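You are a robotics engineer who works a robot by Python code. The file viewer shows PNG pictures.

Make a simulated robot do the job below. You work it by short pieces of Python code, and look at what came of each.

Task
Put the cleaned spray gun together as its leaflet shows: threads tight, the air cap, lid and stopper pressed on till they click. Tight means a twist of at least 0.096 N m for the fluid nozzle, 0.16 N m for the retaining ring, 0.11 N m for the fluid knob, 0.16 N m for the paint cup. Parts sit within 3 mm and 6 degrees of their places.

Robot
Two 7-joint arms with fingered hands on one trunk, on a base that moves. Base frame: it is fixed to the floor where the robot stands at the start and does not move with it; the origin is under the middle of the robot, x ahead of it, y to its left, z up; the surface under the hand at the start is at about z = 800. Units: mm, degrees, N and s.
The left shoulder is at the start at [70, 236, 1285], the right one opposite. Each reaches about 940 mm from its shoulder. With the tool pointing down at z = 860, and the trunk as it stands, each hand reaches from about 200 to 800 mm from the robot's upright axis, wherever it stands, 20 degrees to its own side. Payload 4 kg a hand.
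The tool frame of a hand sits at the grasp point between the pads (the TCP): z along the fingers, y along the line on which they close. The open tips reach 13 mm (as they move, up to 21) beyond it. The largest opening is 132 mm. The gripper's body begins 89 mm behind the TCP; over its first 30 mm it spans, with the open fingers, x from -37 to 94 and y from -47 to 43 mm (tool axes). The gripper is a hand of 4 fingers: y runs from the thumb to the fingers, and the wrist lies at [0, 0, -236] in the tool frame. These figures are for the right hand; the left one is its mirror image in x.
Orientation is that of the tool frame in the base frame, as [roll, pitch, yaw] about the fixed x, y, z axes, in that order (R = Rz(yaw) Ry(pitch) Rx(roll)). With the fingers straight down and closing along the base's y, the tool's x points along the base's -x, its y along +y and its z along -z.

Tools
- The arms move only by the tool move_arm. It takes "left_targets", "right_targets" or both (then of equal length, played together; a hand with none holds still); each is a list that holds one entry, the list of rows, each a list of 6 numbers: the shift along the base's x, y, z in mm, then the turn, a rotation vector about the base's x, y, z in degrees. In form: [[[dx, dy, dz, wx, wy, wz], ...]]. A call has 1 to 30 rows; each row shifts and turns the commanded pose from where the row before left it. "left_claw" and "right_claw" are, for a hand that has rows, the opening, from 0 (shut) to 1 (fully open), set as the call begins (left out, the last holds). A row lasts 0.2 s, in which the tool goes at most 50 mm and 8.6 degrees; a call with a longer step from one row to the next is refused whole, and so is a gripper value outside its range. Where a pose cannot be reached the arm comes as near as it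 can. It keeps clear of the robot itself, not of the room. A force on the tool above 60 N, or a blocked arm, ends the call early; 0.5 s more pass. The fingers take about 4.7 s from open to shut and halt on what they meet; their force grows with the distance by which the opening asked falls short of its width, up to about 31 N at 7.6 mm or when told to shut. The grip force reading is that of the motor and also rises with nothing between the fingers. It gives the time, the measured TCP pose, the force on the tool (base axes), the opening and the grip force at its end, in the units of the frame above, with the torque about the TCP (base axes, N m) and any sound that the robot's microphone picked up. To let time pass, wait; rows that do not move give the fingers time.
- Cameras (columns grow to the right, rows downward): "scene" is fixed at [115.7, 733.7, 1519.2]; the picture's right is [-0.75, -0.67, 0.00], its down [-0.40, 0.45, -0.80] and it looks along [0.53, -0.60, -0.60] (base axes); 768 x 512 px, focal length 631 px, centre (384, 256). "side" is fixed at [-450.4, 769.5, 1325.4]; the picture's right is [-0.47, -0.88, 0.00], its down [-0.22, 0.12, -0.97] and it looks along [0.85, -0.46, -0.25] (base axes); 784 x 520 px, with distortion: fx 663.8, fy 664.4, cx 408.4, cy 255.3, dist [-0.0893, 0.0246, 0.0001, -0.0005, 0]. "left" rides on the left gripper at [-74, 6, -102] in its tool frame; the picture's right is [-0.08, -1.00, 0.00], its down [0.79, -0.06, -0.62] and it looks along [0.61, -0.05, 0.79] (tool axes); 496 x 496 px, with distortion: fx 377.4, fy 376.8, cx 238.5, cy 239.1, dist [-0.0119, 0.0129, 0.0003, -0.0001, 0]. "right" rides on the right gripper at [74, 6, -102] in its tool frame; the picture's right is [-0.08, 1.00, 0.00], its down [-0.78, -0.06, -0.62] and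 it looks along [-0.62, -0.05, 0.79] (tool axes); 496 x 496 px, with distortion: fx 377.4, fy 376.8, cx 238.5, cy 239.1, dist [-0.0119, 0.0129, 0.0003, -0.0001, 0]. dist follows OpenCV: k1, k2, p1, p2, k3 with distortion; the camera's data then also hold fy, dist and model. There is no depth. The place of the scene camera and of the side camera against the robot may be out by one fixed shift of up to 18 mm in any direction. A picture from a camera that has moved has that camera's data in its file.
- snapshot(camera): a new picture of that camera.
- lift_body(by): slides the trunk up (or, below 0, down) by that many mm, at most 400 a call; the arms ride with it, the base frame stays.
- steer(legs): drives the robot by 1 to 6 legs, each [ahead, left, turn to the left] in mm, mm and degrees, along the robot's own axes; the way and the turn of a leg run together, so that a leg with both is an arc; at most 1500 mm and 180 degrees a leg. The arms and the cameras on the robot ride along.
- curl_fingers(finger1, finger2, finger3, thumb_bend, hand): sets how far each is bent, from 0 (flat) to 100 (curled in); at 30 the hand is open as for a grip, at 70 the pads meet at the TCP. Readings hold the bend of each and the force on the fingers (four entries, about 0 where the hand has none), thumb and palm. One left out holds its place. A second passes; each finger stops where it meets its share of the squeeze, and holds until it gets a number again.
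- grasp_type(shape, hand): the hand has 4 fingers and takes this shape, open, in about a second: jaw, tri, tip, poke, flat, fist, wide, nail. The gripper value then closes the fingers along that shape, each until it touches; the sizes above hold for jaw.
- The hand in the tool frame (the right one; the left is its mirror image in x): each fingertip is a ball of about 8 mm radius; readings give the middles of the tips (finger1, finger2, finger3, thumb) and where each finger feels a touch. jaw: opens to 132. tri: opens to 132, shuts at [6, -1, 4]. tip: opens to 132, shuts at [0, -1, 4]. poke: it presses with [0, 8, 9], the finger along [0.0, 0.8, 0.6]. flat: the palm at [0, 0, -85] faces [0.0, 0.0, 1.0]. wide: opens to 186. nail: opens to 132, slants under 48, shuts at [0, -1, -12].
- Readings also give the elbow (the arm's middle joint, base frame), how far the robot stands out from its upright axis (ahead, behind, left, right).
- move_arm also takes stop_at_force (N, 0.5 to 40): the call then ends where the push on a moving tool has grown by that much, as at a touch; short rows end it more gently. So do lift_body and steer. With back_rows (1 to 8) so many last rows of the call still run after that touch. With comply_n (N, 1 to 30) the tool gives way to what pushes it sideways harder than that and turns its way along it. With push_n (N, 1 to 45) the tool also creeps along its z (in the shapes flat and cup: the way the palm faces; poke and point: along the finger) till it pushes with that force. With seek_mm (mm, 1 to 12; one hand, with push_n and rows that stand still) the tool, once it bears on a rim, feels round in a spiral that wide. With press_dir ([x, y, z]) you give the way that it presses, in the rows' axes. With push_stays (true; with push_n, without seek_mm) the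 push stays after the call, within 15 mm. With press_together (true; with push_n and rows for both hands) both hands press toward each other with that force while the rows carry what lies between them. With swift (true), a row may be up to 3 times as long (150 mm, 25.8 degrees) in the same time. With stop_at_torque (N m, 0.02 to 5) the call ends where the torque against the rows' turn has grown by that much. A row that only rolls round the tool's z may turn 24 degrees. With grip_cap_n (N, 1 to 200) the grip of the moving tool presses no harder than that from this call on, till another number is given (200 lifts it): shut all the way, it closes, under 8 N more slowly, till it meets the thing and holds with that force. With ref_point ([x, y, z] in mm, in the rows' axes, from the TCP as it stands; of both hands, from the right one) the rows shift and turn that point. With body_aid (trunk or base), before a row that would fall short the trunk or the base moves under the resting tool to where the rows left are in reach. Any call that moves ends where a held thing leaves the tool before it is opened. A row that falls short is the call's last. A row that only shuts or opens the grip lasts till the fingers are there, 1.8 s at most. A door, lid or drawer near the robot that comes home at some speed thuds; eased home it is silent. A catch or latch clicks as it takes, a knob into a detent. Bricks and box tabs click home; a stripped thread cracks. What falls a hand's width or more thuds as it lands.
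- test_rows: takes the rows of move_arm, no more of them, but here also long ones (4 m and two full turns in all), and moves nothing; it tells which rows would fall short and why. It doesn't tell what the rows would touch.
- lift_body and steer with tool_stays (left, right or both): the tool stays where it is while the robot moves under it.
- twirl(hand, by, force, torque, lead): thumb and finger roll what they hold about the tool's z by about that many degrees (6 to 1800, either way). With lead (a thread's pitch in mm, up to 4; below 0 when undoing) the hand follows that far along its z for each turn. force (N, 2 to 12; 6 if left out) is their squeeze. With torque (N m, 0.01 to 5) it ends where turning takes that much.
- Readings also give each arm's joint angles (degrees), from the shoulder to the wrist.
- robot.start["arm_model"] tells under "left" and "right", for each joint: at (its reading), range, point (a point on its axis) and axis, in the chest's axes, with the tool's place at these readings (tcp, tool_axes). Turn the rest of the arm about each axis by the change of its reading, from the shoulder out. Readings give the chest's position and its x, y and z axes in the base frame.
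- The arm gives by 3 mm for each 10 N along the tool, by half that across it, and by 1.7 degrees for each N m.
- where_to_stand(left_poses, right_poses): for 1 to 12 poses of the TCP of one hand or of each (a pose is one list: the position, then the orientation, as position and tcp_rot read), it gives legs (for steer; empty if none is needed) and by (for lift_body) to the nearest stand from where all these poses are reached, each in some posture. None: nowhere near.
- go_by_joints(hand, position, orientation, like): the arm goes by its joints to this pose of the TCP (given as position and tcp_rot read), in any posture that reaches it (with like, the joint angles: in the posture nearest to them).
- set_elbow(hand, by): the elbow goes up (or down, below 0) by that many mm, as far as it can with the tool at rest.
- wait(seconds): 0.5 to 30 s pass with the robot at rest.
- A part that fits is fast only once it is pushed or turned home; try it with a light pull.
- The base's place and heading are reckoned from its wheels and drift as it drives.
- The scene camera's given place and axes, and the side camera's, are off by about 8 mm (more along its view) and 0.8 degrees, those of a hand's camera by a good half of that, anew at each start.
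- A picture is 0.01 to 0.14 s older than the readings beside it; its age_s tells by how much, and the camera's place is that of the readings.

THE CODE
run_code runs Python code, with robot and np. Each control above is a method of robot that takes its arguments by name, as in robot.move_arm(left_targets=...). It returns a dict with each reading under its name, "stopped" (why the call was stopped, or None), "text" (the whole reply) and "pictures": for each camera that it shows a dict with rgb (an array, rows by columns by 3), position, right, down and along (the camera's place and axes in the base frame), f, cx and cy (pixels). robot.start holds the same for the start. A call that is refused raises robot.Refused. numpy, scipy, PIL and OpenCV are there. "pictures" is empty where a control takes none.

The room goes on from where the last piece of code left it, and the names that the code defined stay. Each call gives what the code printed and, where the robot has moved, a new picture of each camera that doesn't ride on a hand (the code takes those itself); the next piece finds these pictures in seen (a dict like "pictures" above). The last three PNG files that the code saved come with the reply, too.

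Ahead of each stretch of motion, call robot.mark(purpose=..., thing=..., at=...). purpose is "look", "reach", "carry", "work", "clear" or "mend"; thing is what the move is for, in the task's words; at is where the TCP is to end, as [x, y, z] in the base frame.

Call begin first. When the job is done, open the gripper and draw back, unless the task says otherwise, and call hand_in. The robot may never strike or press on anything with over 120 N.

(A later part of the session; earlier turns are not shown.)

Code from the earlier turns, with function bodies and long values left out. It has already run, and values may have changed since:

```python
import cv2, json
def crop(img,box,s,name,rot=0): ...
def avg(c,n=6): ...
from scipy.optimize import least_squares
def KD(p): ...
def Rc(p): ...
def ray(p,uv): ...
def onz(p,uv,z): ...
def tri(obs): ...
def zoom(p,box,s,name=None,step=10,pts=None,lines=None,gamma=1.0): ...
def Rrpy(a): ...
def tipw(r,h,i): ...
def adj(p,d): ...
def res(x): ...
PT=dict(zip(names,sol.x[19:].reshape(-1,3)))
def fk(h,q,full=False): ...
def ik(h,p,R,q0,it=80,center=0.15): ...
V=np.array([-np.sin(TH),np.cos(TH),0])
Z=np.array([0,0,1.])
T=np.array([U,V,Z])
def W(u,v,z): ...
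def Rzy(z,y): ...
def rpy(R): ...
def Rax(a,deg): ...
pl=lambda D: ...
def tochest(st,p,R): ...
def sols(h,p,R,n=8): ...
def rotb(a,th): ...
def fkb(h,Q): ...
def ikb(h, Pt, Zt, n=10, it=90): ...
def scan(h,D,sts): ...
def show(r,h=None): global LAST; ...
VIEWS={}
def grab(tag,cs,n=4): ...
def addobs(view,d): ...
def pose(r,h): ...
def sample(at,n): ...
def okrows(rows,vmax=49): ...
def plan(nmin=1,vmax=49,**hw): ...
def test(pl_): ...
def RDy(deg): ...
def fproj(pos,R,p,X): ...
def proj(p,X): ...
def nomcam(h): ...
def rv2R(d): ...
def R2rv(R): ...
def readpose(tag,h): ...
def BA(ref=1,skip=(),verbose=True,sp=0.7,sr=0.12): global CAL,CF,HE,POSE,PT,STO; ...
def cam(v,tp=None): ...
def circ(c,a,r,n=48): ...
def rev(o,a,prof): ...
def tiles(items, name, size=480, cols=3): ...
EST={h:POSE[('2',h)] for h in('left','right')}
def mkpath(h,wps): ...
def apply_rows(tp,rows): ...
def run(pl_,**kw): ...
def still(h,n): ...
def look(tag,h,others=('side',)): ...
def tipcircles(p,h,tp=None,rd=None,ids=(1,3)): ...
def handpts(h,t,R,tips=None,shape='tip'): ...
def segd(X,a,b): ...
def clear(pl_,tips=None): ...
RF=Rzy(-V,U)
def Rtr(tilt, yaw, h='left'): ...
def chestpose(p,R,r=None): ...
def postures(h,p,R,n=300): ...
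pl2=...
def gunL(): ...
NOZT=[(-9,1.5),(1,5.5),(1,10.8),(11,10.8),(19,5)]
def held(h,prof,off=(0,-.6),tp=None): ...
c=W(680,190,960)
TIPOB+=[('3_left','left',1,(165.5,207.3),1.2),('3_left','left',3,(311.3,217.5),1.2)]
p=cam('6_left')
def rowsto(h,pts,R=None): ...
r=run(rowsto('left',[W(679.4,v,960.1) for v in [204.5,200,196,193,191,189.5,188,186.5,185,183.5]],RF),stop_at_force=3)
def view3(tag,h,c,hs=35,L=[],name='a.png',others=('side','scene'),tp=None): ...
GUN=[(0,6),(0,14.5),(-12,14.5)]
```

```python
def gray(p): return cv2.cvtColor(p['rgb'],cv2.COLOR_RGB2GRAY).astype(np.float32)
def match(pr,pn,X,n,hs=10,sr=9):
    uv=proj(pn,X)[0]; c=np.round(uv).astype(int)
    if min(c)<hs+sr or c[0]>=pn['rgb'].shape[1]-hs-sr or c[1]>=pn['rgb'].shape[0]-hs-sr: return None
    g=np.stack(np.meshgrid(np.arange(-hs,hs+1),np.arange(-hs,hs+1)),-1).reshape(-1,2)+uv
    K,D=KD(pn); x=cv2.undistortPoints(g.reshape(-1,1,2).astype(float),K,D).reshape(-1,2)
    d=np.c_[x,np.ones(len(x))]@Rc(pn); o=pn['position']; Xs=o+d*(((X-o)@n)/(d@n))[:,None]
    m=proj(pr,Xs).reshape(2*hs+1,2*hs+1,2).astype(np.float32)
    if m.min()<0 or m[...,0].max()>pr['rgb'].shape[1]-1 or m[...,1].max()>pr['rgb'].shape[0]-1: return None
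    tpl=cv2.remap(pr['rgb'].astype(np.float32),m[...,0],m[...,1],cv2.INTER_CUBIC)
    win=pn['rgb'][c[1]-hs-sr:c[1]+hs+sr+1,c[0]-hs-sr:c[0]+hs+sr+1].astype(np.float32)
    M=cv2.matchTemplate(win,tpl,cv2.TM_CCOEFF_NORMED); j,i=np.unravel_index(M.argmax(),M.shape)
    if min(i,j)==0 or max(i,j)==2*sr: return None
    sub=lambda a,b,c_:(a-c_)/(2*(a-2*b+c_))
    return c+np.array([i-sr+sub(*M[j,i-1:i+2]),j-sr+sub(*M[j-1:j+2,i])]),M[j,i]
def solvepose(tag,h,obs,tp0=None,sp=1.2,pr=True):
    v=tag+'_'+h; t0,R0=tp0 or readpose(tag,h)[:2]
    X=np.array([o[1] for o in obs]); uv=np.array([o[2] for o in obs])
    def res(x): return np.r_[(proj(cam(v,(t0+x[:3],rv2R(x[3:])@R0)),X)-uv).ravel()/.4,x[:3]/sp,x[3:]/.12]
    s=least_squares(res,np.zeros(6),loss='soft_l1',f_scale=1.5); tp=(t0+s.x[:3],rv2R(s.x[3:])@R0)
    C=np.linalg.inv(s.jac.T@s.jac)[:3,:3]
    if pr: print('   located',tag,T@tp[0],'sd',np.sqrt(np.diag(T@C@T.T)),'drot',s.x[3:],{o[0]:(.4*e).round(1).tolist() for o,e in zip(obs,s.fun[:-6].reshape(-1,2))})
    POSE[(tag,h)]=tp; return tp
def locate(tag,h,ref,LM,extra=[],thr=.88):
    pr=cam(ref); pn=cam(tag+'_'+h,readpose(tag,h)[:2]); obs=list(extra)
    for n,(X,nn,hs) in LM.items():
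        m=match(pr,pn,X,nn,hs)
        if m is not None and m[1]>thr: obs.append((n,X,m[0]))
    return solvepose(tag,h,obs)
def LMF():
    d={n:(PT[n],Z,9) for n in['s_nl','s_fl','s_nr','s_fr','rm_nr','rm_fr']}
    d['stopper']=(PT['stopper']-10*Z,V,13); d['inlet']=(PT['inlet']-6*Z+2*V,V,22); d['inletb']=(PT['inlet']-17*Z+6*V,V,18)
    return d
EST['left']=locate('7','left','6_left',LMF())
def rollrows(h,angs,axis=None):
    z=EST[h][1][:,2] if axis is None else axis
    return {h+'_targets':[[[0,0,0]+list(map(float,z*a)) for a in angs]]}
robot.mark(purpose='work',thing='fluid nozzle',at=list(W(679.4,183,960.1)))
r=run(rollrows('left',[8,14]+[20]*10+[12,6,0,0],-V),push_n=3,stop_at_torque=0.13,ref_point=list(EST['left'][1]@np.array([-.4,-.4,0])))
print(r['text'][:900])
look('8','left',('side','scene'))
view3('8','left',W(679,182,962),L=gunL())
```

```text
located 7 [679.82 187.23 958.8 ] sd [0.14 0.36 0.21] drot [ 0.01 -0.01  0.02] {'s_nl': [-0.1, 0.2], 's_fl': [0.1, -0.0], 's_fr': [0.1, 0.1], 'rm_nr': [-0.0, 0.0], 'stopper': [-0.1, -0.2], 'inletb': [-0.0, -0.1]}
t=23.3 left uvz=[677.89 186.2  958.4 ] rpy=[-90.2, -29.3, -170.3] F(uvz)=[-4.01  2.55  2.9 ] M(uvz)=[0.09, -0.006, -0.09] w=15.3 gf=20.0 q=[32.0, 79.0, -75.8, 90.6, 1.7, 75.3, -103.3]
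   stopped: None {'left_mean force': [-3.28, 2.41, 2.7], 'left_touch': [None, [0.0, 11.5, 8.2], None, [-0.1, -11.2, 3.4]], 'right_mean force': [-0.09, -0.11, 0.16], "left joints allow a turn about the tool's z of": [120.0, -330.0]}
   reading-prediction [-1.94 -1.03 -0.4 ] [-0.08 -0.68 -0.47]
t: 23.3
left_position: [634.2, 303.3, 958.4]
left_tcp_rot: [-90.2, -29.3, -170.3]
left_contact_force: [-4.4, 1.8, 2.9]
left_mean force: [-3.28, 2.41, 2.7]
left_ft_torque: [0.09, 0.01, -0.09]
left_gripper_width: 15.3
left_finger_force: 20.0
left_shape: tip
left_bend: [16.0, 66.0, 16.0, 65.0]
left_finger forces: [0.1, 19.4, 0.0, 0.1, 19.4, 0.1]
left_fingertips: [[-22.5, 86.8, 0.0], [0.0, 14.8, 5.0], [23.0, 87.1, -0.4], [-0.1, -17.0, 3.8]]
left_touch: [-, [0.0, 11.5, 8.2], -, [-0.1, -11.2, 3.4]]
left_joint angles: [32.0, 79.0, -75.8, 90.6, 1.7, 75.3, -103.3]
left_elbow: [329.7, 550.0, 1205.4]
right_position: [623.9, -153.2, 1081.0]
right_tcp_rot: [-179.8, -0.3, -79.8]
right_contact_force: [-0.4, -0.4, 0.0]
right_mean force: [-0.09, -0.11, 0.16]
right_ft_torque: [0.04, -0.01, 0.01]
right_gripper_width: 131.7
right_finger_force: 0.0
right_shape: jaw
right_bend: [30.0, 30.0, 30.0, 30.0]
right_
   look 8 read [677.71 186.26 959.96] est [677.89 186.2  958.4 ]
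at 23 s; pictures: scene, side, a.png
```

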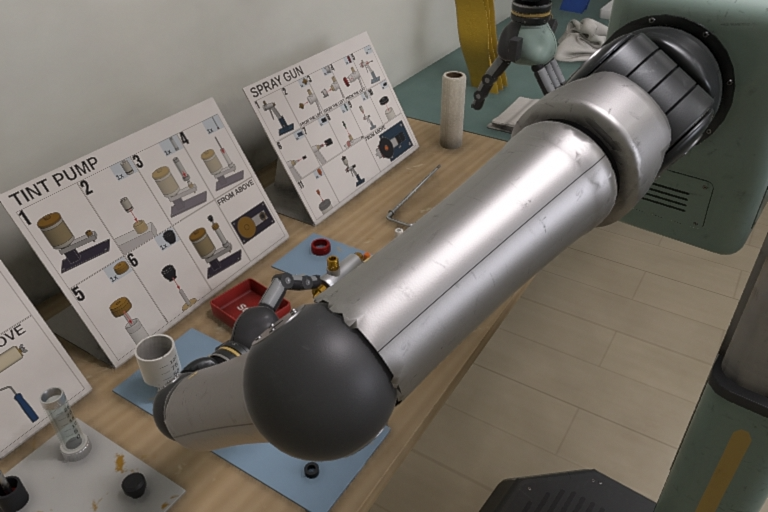

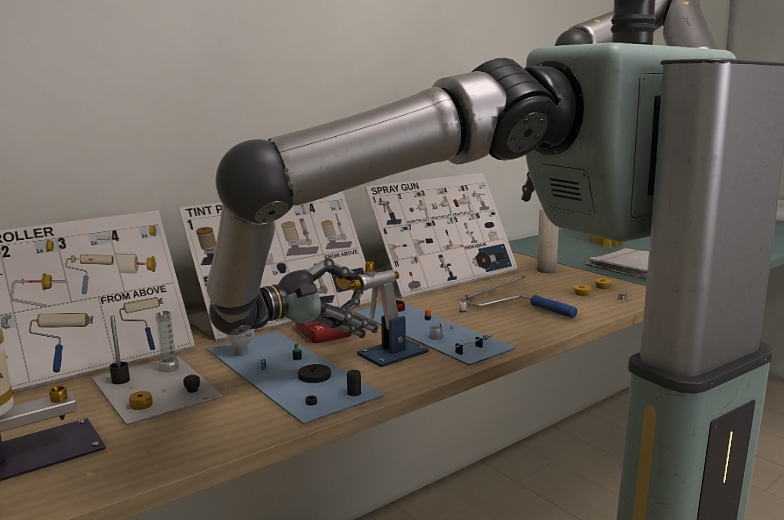

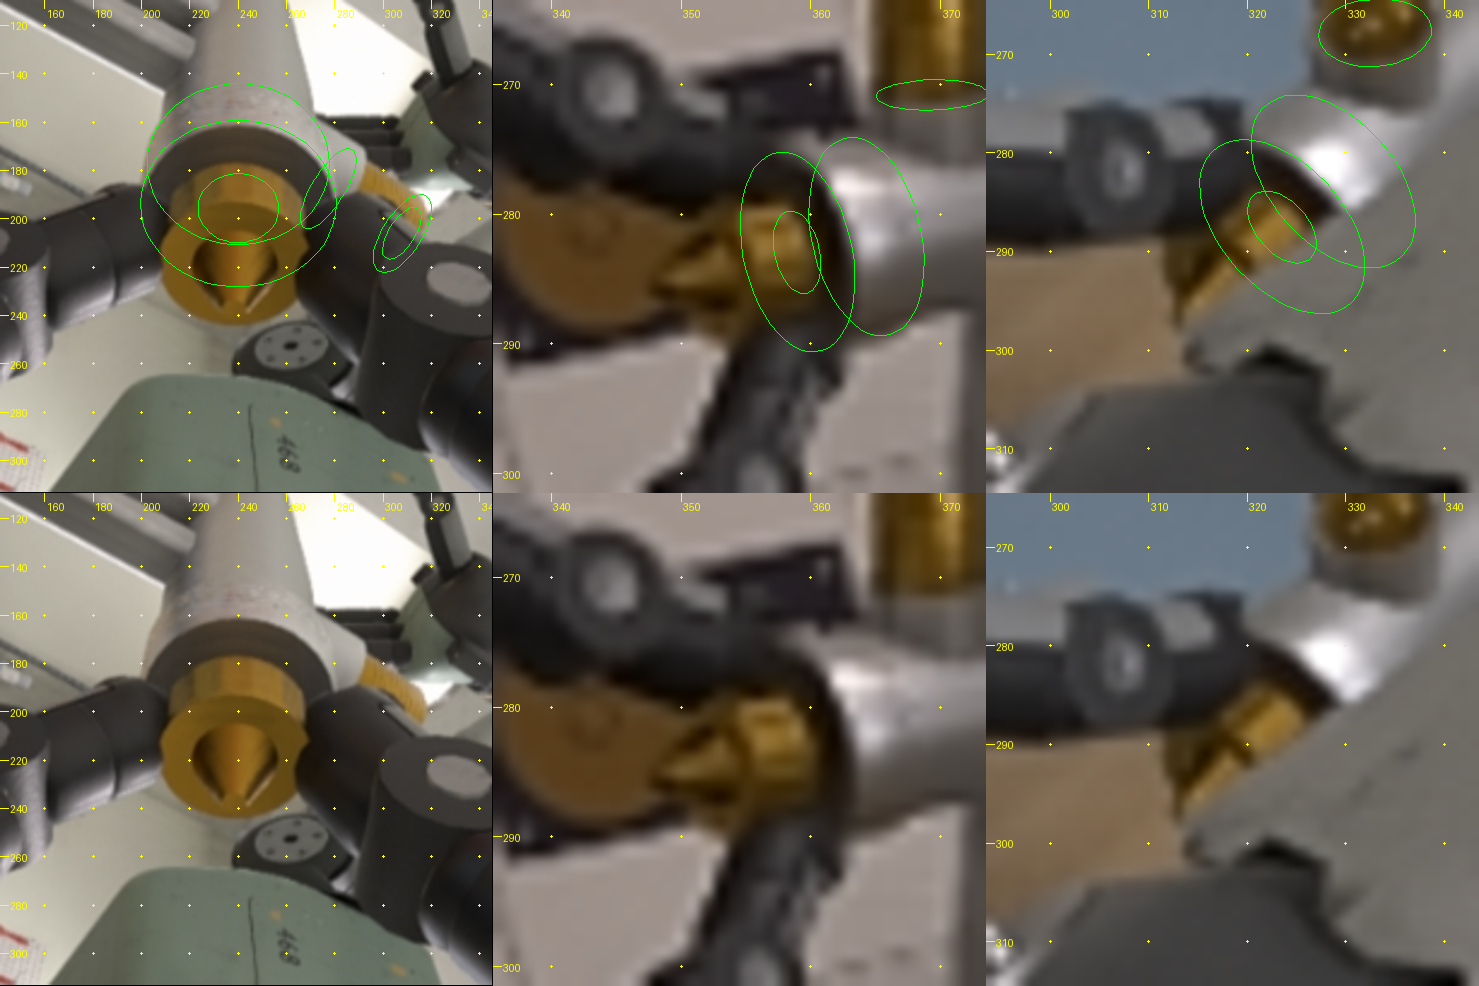

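```python
def nudge(h,d,n=3,**kw):
    rows=[list(map(float,np.r_[W(*d),0,0,0]))]+[[0]*6]*n
    r=run({h+'_targets':[rows]},**kw)
    if h+'_mean force' in r: print('   meanF uvz',T@np.array(r[h+'_mean force']))
    return r
r=nudge('left',(-.5,2.0,.5))
look('9','left',('side',))
view3('9','left',W(679,182,962),L=gunL(),others=('side',))
```

```text
t=24.2 left uvz=[678.83 186.94 959.4 ] rpy=[-90.0, -29.4, -170.3] F(uvz)=[-2.24 -0.    2.5 ] M(uvz)=[0.016, -0.023, 0.0] w=15.1 gf=19.8 q=[31.5, 79.0, -75.4, 90.4, 2.2, 75.5, -102.9]
   stopped: None {'left_mean force': [-1.76, -0.28, 2.98], 'left_touch': [None, [-0.2, 10.2, 5.4], None, [0.5, -11.4, 2.7]], 'right_mean force': [-0.1, 0.15, -0.22], "left joints allow a turn about the tool's z of": [120.0, -330.0]}
   reading-prediction [ 1.45 -1.26  0.5 ] [-0.17  0.1   0.1 ]
   meanF uvz [-1.78  0.04  2.98]
   look 9 read [678.49 187.25 959.49] est [677.53 188.07 958.95]
at 24 s; pictures: scene, side, a.png
```

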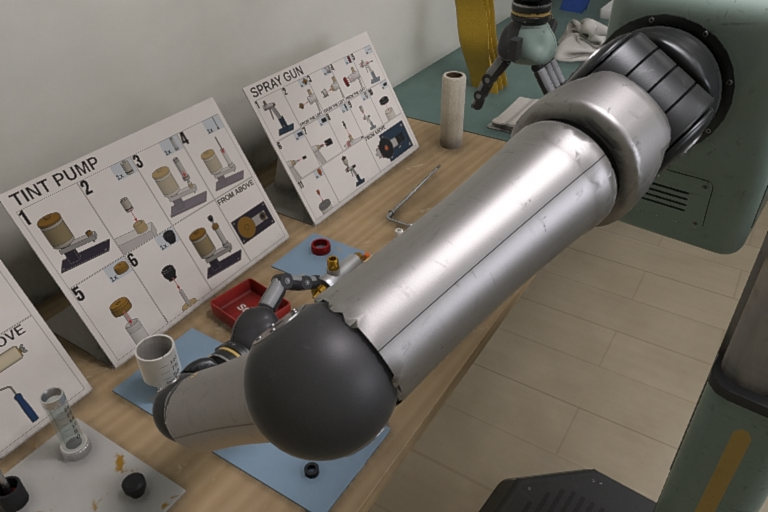

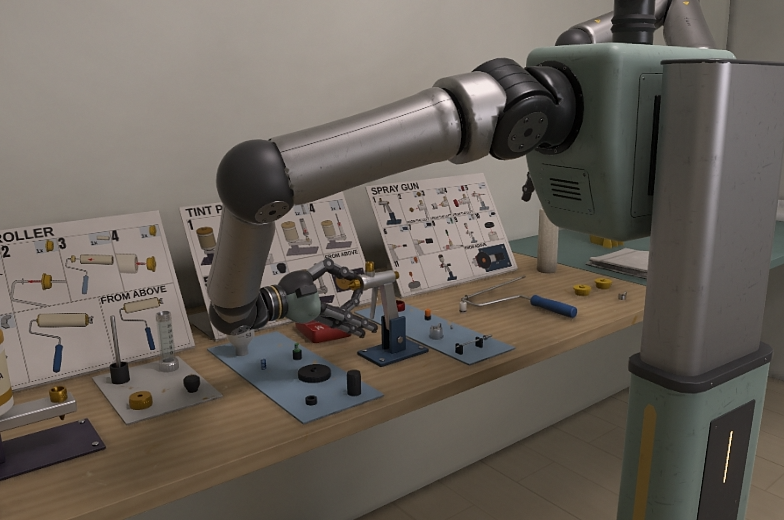

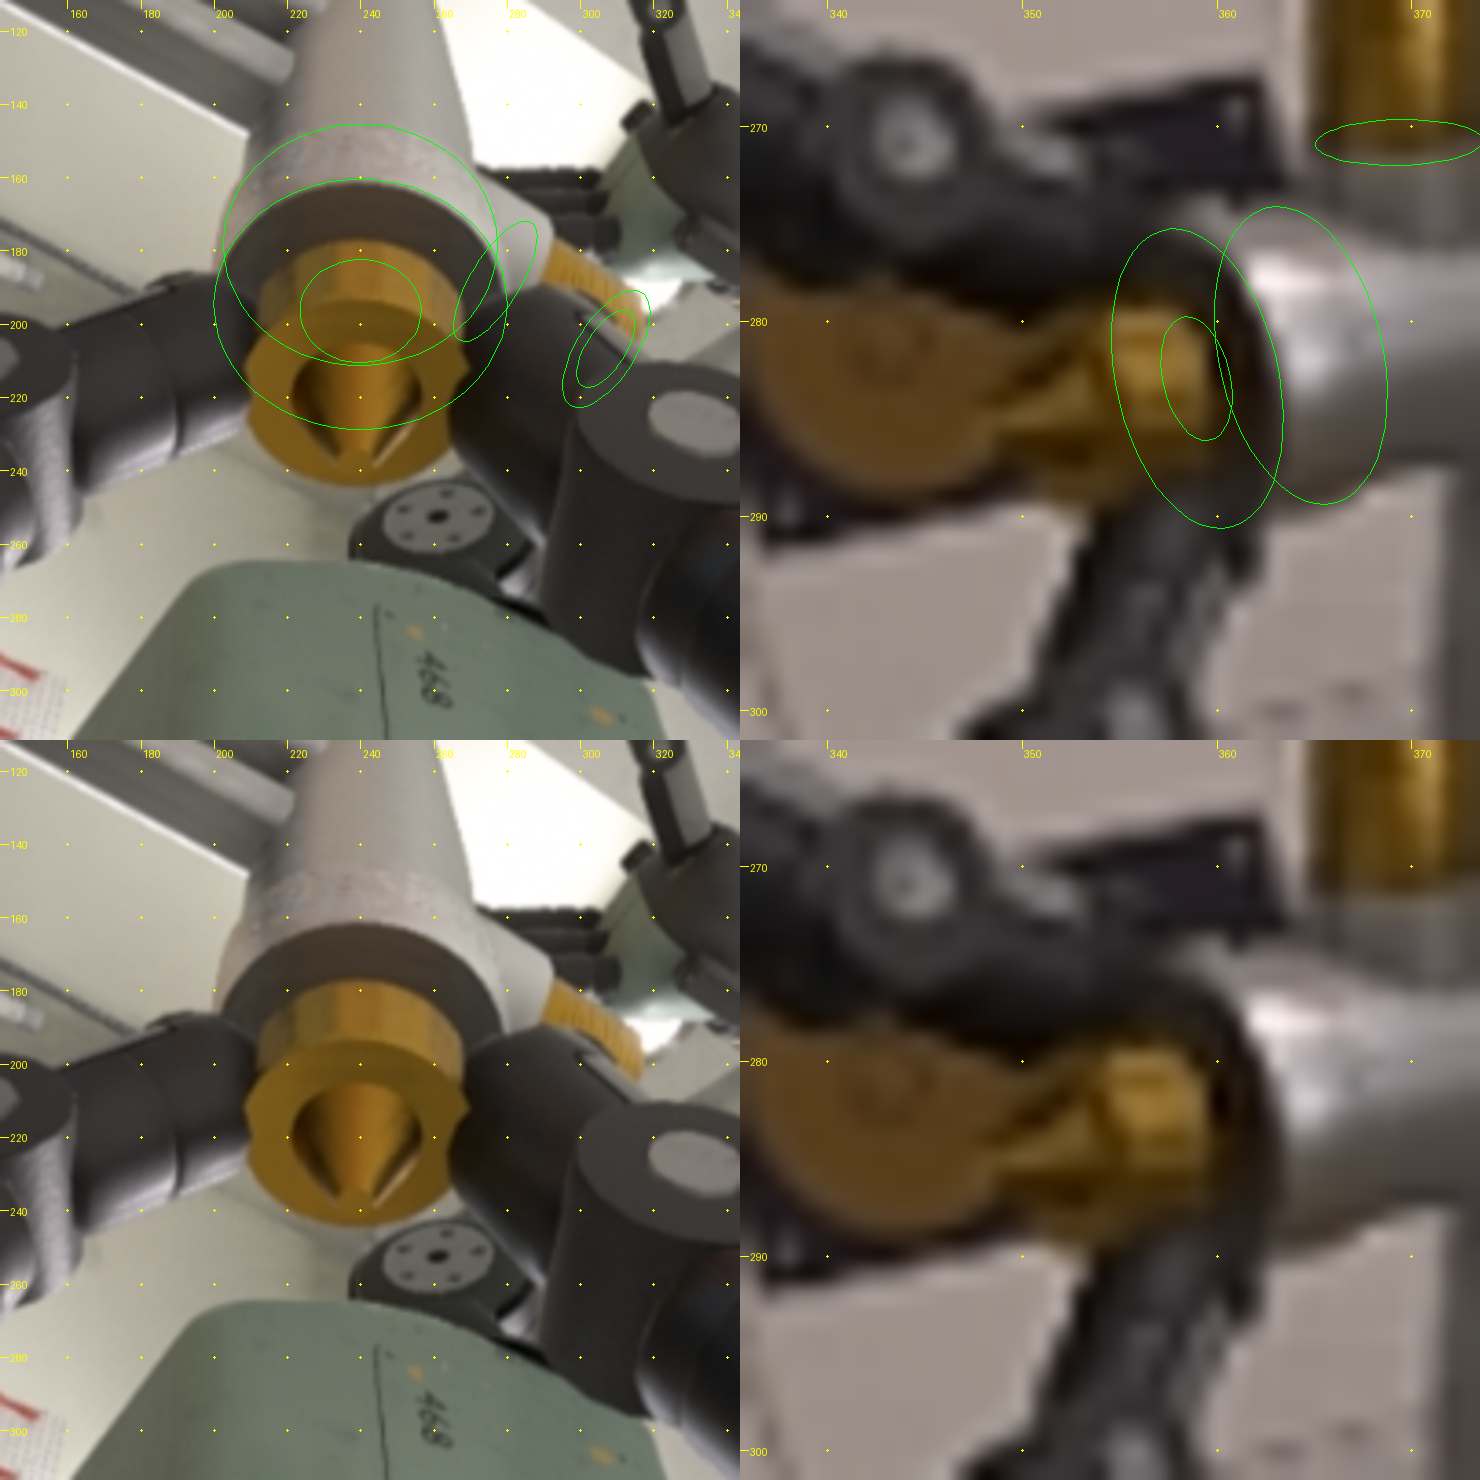

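```python
from scipy.ndimage import map_coordinates, gaussian_filter1d
def arc(p,c,a,r,rngs,dth=6):
    # angle 0: the side of the circle nearest the camera
    a=np.array(a,float); e1=p['position']-c; e1=e1-a*(e1@a); e1/=np.linalg.norm(e1); e2=np.cross(a,e1)
    th=np.radians(np.concatenate([np.arange(x,y+.1,dth) for x,y in rngs]))[:,None]
    X=c+r*(np.cos(th)*e1+np.sin(th)*e2); Tn=-np.sin(th)*e1+np.cos(th)*e2
    uv=proj(p,X); d=proj(p,X+.05*Tn)-uv; d/=np.linalg.norm(d,axis=1)[:,None]
    return uv,np.c_[d[:,1],-d[:,0]]
def findedge(p,uv,nn,sr):
    s=np.arange(-sr-1,sr+1.01,.2); Q=uv[:,None]+nn[:,None]*s[None,:,None]
    if 'coef' not in p:
        from scipy.ndimage import spline_filter
        p['coef']=[spline_filter(p['rgb'][...,k].astype(float)) for k in range(3)]
    g=0
    for k in range(3): g=g+gaussian_filter1d(map_coordinates(p['coef'][k],[Q[...,1],Q[...,0]],order=3,prefilter=False,mode='nearest'),2.5,axis=1,order=1,mode='nearest')**2
    g=np.sqrt(g)*5; g[:,:5]=0; g[:,-5:]=0; i=g.argmax(1); j=np.arange(len(uv))
    a,b,c=g[j,i-1],g[j,i],g[j,np.minimum(i+1,len(s)-1)]; ok=(a>0)&(c>0)&(b>2.5)
    return uv+nn*(s[i]+.2*(a-c)/(2*(a-2*b+c)-1e-9))[:,None],ok
def fit(model,x0,sig,srs=(4,2.5,1.5),name=None,hs=30):
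    # model(x) -> list of (camera, centre, axis, radius, angle ranges)
    x0=np.array(x0,float); x=x0.copy()
    for sr in srs:
        E=[]
        for m in model(x):
            uv,nn=arc(*m); E.append(findedge(m[0],uv,nn,sr))
        def res(x):
            r=[(x-x0)/sig]
            for m,(e,ok) in zip(model(x),E):
                uv,nn=arc(*m); r.append((((uv-e)*nn).sum(1)/.5)[ok])
            return np.concatenate(r)
        s=least_squares(res,x,loss='cauchy',f_scale=1); x=s.x
    print('fit',x,'sd',np.sqrt(np.diag(np.linalg.pinv(s.jac.T@s.jac))),'rms',round(.5*np.sqrt(np.mean(s.fun[len(x):]**2)),2),[int(ok.sum()) for e,ok in E])
    if name:
        M=model(x); cs=[]
        for m in M:
            if not any(m[0] is c for c in cs): cs.append(m[0])
        c=np.mean([m[1] for m in M],0); L=[circ(*m[1:4]) for m in M]
        tiles([(p,c,hs,l) for l in(L,[]) for p in cs],name,size=1480//max(2,len(cs)),cols=max(2,len(cs)))
    return x
I3=np.eye(3); EZ=np.array([0,0,1.])
def tcam(v): return cam(v,(np.zeros(3),I3))   # hand camera in its tool frame
for v in ['5_left','6_left','7_left','9_left']:
    p=tcam(v)
    def m(x):
        o=np.array([x[0],x[1],0]); L=[(p,o+x[2]*EZ,EZ,x[3],[(-50,50),(120,240)]),(p,o+(x[2]+x[4])*EZ,EZ,x[3],[(-60,60)])]
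        if v!='5_left': L+=[(p,np.array([x[5],x[6],x[7]]),EZ,x[8],[(-75,75)] if v!='6_left' else [(-120,120)])]
        return L
    z0={'5_left':0,'6_left':36.2,'7_left':14.3,'9_left':13}[v]
    x=fit(m,[0,-.4,-.2,10.9,10,-1.8 if v=='7_left' else -.2,0,z0,14.5],np.array([.05,1,2,.3,1,3,1,.05,.3 if v=='6_left' else .05]),srs=(2.5,1.5),name='a.png')
```

```text
fit [ 0.   -0.25  0.11 10.69  9.65 -0.2   0.    0.   14.5 ] sd [0.05 0.07 0.11 0.05 0.21 3.   1.   0.05 0.05] rms 0.39 [36, 21]
fit [ 0.   -0.13 -0.2  10.6   9.96  0.32  0.35 36.2  14.42] sd [0.05 0.06 0.1  0.05 0.18 0.08 0.05 0.05 0.06] rms 0.32 [34, 21, 40]
fit [ 0.   -0.2  -0.4  10.44 10.49 -1.26 -1.1  14.3  14.39] sd [0.05 0.07 0.12 0.06 0.22 0.17 0.06 0.05 0.13] rms 0.32 [37, 21, 26]
fit [ 0.   -0.9  -0.39 10.4  10.43 -0.28 -1.01 13.   14.46] sd [0.05 0.06 0.09 0.04 0.15 0.15 0.09 0.05 0.12] rms 0.3 [37, 21, 26]
at 24 s; pictures: a.png
```

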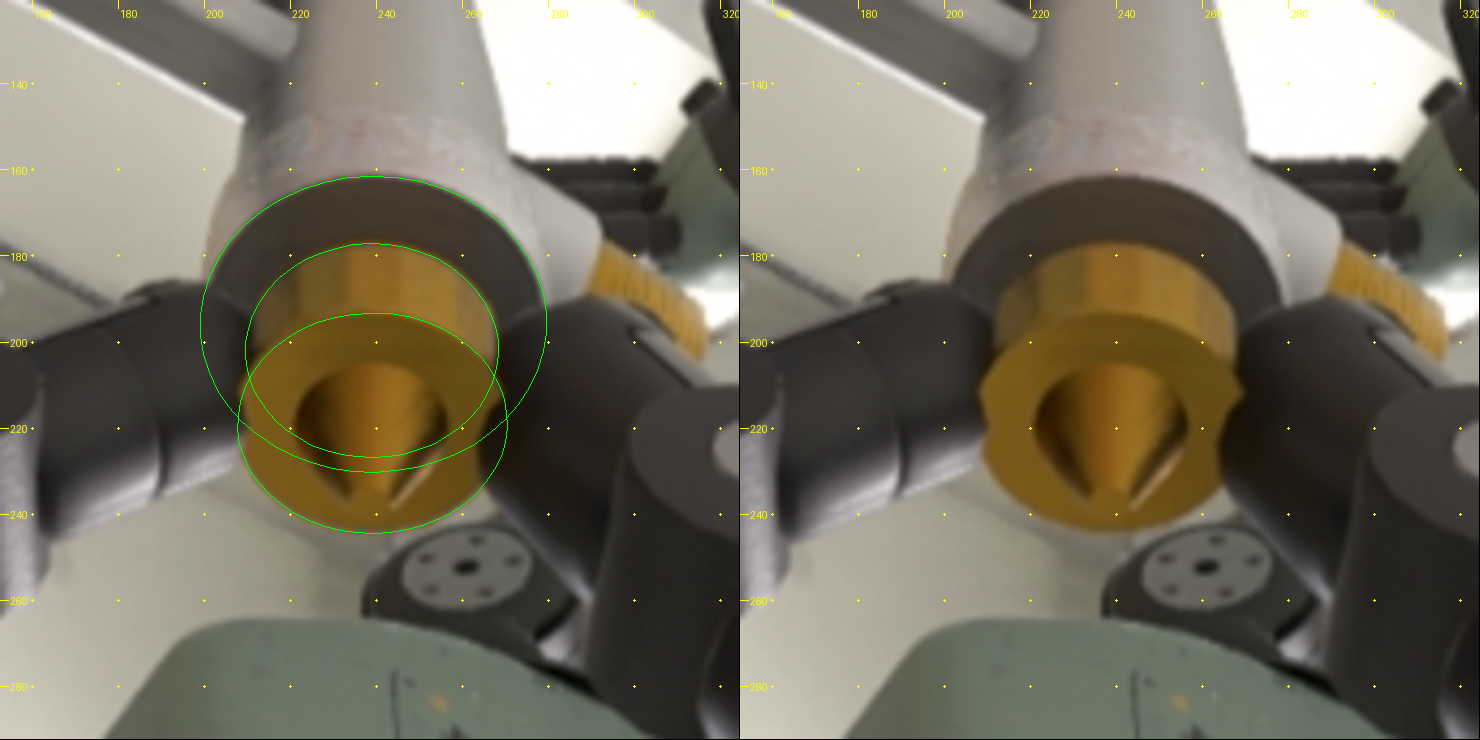

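```python
r=robot.twirl(hand='left',by=900,force=10,torque=0.15); show(r,'left'); print(r['text'][:400]); print(r['left_fingertips'])
look('10','left',('side','scene'))
view3('10','left',W(679,182,962),L=rev(PT['front'],V,[(0,14.5),(0,10.5),(10,10.5),(20,1.5)]))
```

```text
t=36.5 left uvz=[685.05 187.04 961.4 ] rpy=[90.1, -70.1, 9.5] F(uvz)=[-0.88 -0.96 -0.2 ] M(uvz)=[0.004, 0.02, 0.03] w=0.1 gf=10.1 q=[33.2, 78.8, -76.5, 89.8, 2.3, 75.8, -21.6]
   stopped: the grip shut on nothing {'left_mean force': [-0.1, -0.31, -0.09], 'right_mean force': [-0.08, 0.09, 0.2], 'heard': 'thud', 'fingers rolled': 100.0, 'strokes': 2}
t: 36.5
left_position: [641.1, 305.4, 961.4]
left_tcp_rot: [90.1, -70.1, 9.5]
left_contact_force: [-0.7, -1.1, -0.2]
left_mean force: [-0.1, -0.31, -0.09]
left_ft_torque: [0.0, 0.02, 0.03]
left_gripper_width: 0.1
left_finger_force: 10.1
left_shape: tip
left_bend: [17.0, 71.0, 18.0, 70.0]
left_finger forces: [0.0, 0.0, 0.1, 0.0, 0.0, 0.1]
left_fingertips: [[-22.5, 86.8, 0.0], [0.1, 5.8, 5.8], [22.9
[[-22.5, 86.8, 0.0], [0.1, 5.8, 5.8], [22.9, 85.9, -0.2], [0.5, -7.1, 4.0]]
   look 10 read [683.86 188.1  962.64] est [677.53 188.07 958.95]
at 38 s; pictures: scene, side, a.png
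```

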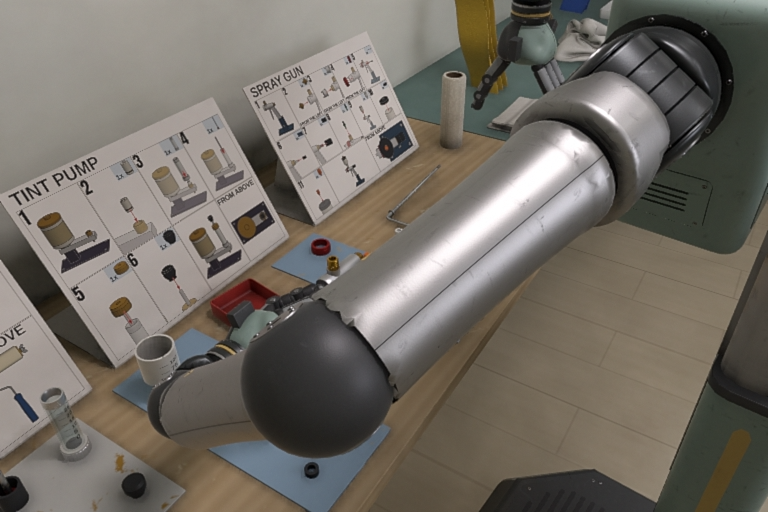

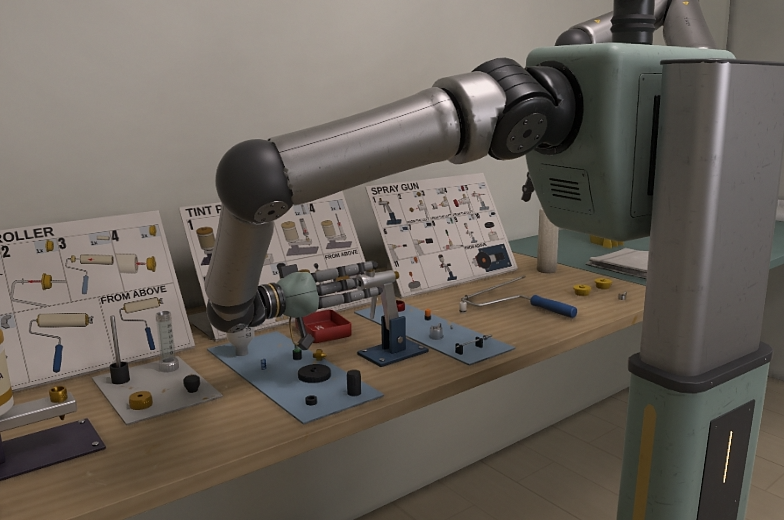

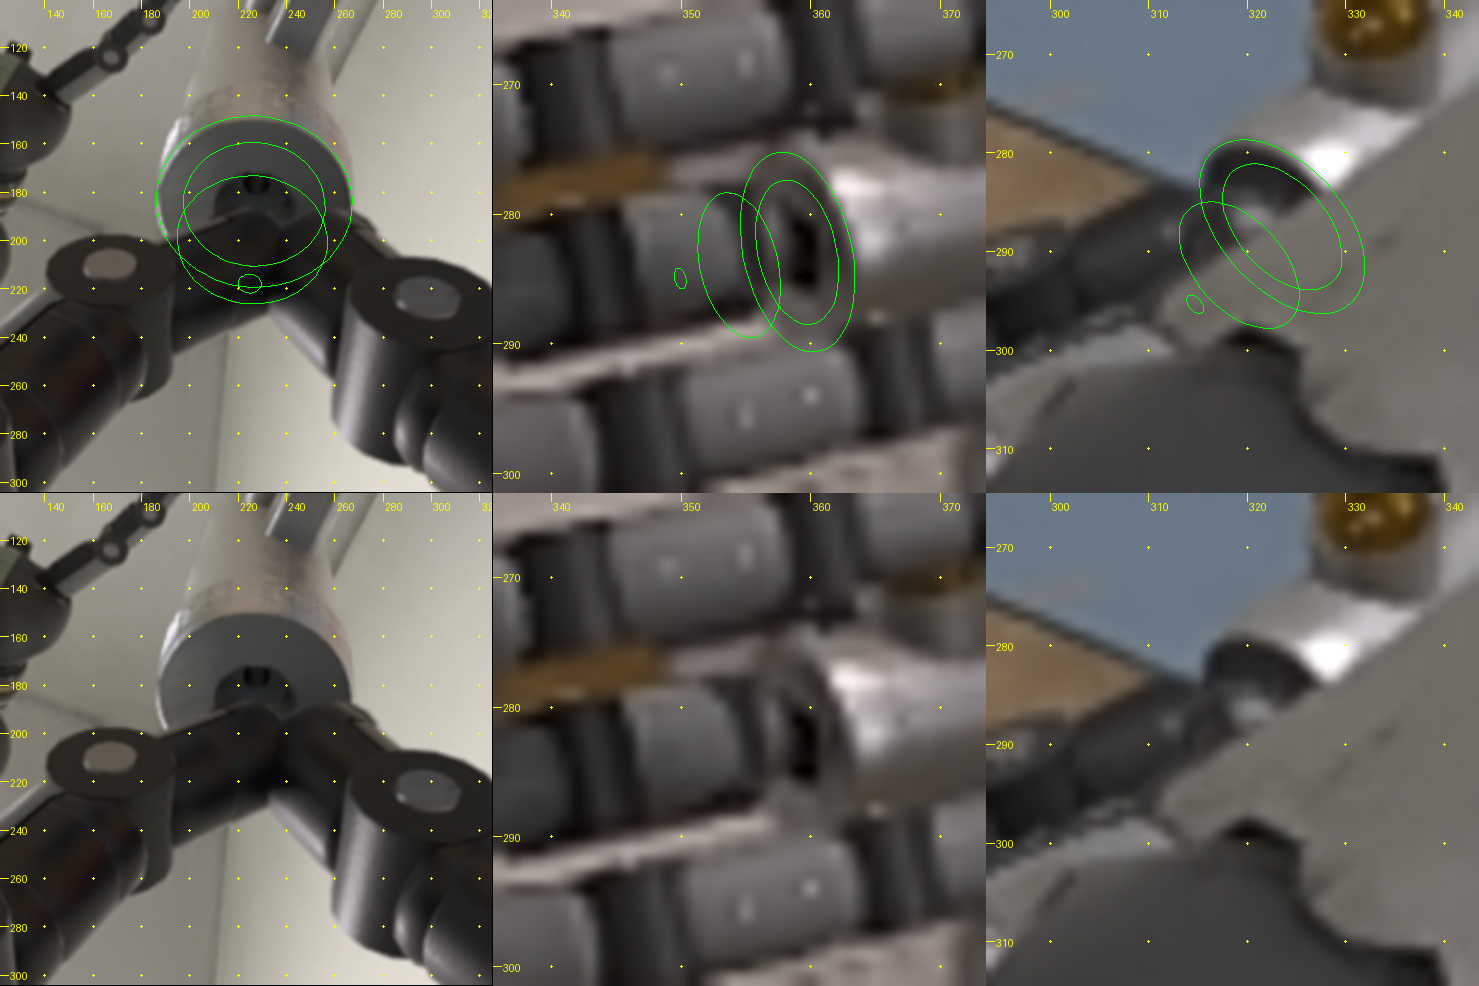

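```python
print(r['text'])
zoom(VIEWS['10_side'],(285,330,355,385),20,'a.png',step=5)
zoom(VIEWS['10_left'],(0,0,496,496),2,'b.png',step=20)
grab('10',['right'])
zoom(VIEWS['10_right'],(110,330,260,430),9,'c.png',step=10)
```

```text
t: 36.5
left_position: [641.1, 305.4, 961.4]
left_tcp_rot: [90.1, -70.1, 9.5]
left_contact_force: [-0.7, -1.1, -0.2]
left_mean force: [-0.1, -0.31, -0.09]
left_ft_torque: [0.0, 0.02, 0.03]
left_gripper_width: 0.1
left_finger_force: 10.1
left_shape: tip
left_bend: [17.0, 71.0, 18.0, 70.0]
left_finger forces: [0.0, 0.0, 0.1, 0.0, 0.0, 0.1]
left_fingertips: [[-22.5, 86.8, 0.0], [0.1, 5.8, 5.8], [22.9, 85.9, -0.2], [0.5, -7.1, 4.0]]
left_joint angles: [33.2, 78.8, -76.5, 89.8, 2.3, 75.8, -21.6]
left_elbow: [334.0, 552.4, 1206.6]
right_position: [624.2, -153.3, 1080.9]
right_tcp_rot: [-179.8, -0.2, -79.8]
right_contact_force: [-0.1, 0.6, -1.0]
right_mean force: [-0.08, 0.09, 0.2]
right_ft_torque: [-0.01, -0.02, 0.02]
right_gripper_width: 131.7
right_finger_force: 0.0
right_shape: jaw
right_bend: [30.0, 30.0, 30.0, 30.0]
right_finger forces: [0.0, 0.0, 0.0, 0.0, 0.1, 0.0]
right_fingertips: [[22.6, 73.3, 5.2], [0.0, 73.8, 5.6], [-22.6, 73.9, 4.7], [0.2, -74.7, 4.3]]
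right_joint angles: [137.1, 36.9, -118.6, 139.9, -63.3, 24.8, 4.2]
right_elbow: [573.8, -423.7, 1489.1]
trunk travel left (down, up): [-764.0, 176.0]
robot x, y, heading: [251.3, -32.8, 5.3]
stands out: [465.0, 288.0, 633.0, 499.0]
chest position: [258.2, -27.7, 1284.8]
chest axes: [[0.9961, 0.0883, -0.0025], [-0.0883, 0.9961, -0.0012], [0.0024, 0.0014, 1.0]]
heard: thud
fingers rolled: 100.0
strokes: 2
stopped: the grip shut on nothing
at 38 s; pictures: a.png, b.png, c.png
```

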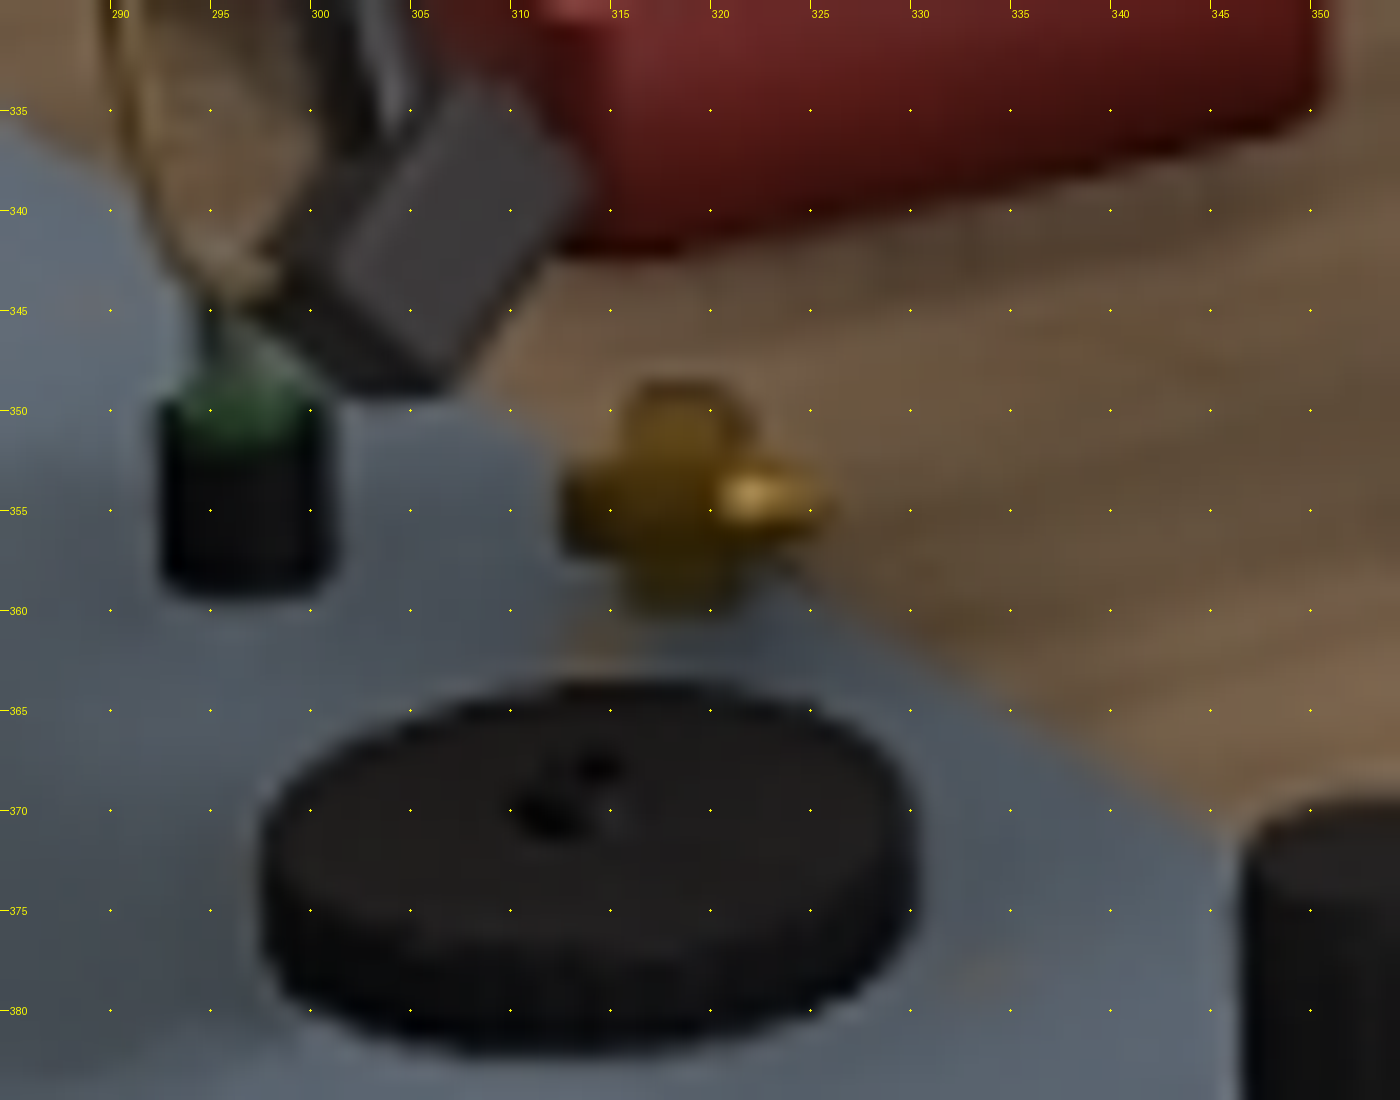

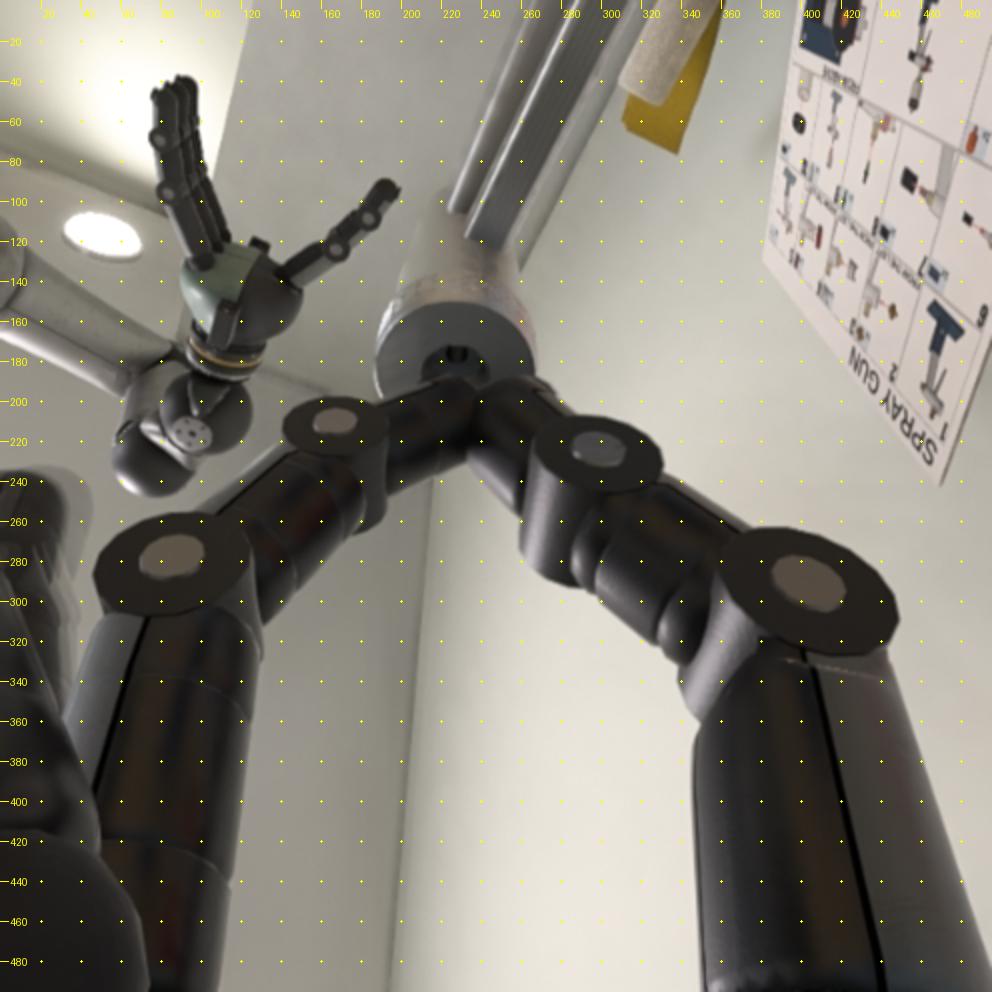

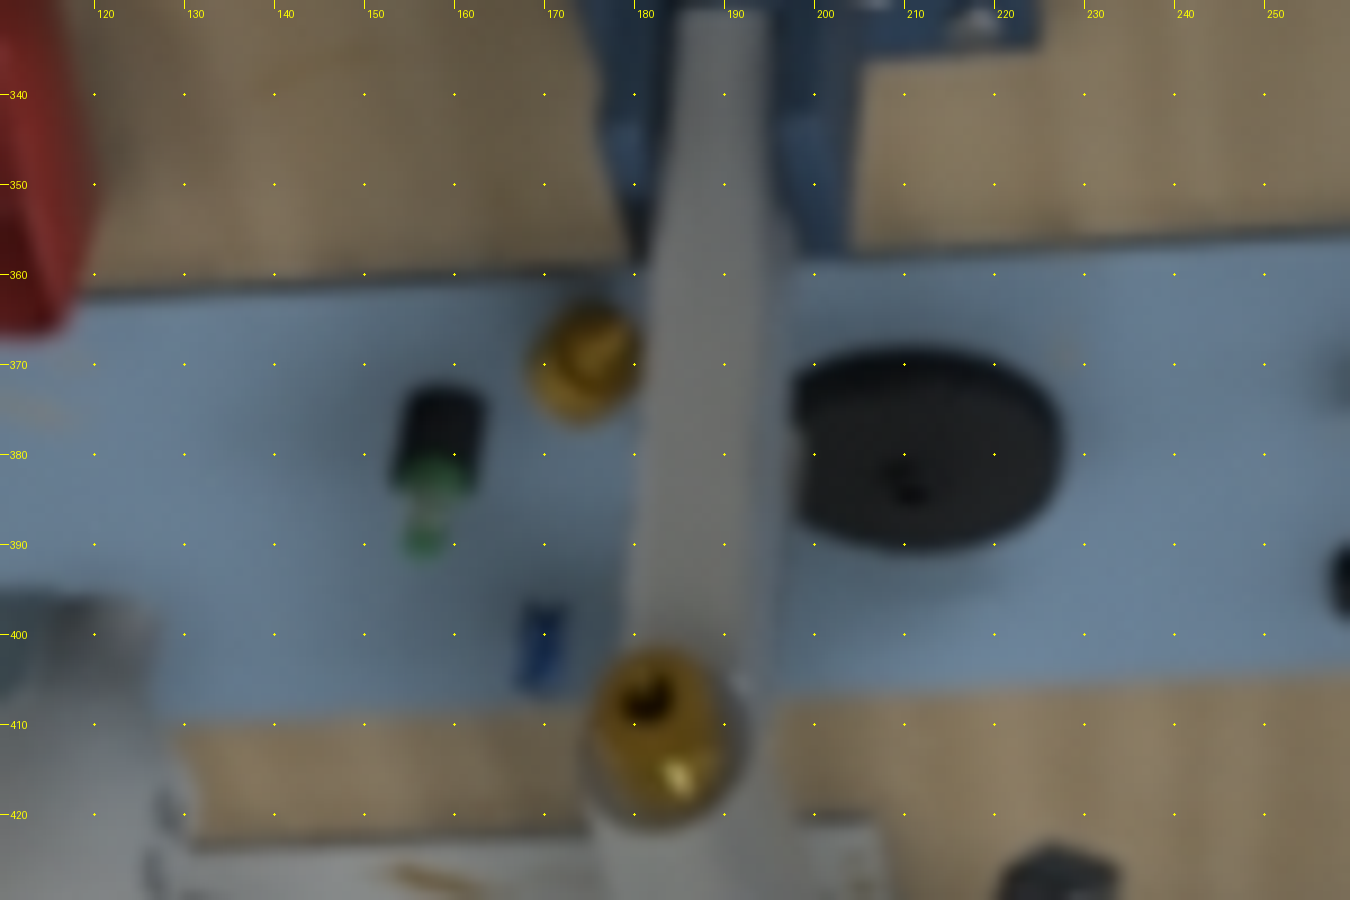

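```python
EST['left']=readpose('10','left')[:2]
cs_,cr_=cam('10_side'),cam('10_right',POSE[('2','right')])
nb,e1=tri([(cs_,(318.5,354.5)),(cr_,(174.3,370))]); nt,e2=tri([(cs_,(325.8,354.6)),(cr_,(178.5,366.5))])
print(T@nb,e1,T@nt,e2); d=T@(nt-nb); th=np.degrees(np.arctan2(-d[1],-d[0])); print(d,th)
tipsopen=[[-23,102,-12],[0,26,5],[23,102,-12],[0,-28,3.4]]
n_=T@nb
pl3=plan(left=[(W(700,228,955),Rtr(72,100)),(W(725,255,915),Rtr(35,78)),(W(n_[0],n_[1],855),RDy(th))]); test(pl3); clear(pl3,tipsopen)
def longrows(h,wps,tp=None):
    t,R=tp or EST[h]; rows=[]
    for p,R2 in wps: rows.append(list(map(float,np.r_[p-t,R2rv(R2@R.T)]))); t,R=p,R2
    return {h+'_targets':[rows]}
test(longrows('left',[(W(700,228,955),Rtr(72,100)),(W(725,255,915),Rtr(35,78)),(W(n_[0],n_[1],819),RDy(th)),(W(650,310,860),RDy(75)),(W(572,366,819),RDy(90)),(W(572,363,818),Rtr(-45,90)),(W(580,350,850),RDy(90)),(W(588,339,821),Rtr(45,90)),(W(588,336,826),RDy(90))]))
```

```text
[734.4  233.64 815.59] [array([-0., -0.]), array([ 0., -0.])] [725.07 223.13 815.88] [array([-0.1, -0.1]), array([ 0.1, -0.2])]
[ -9.34 -10.52   0.29] 48.400508877516856
rows 15 every row is in reach
left fingertips at the last pose, as now bent (base frame): [[627.0, 420.0, 850.0], [676.0, 363.0, 849.0], [603.0, 381.0, 850.0], [686.0, 357.0, 851.0]]
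left clearance {'barrel': (11, 0), 'inlet': (25, 0), 'grip': (44, 0), 'trigger': (38, 0), 'lid': (30, 14), 'filter': (36, 13), 'table': (38, 14)}
rows 9 left hand would fall short: row 6 (row 6: joint 3, 5 at its end (1 is at the shoulder); short by 2.0 mm and 5.0 degrees; another posture of the arm reaches the last pose; with body_aid the robot looks for a place from which the rows are in reach)
left fingertips at the last pose, as now bent (base frame): [[438.0, 444.0, 821.0], [513.0, 434.0, 820.0], [446.0, 399.0, 821.0], [525.0, 436.0, 822.0]]
at 38 s; pictures: scene, side
```

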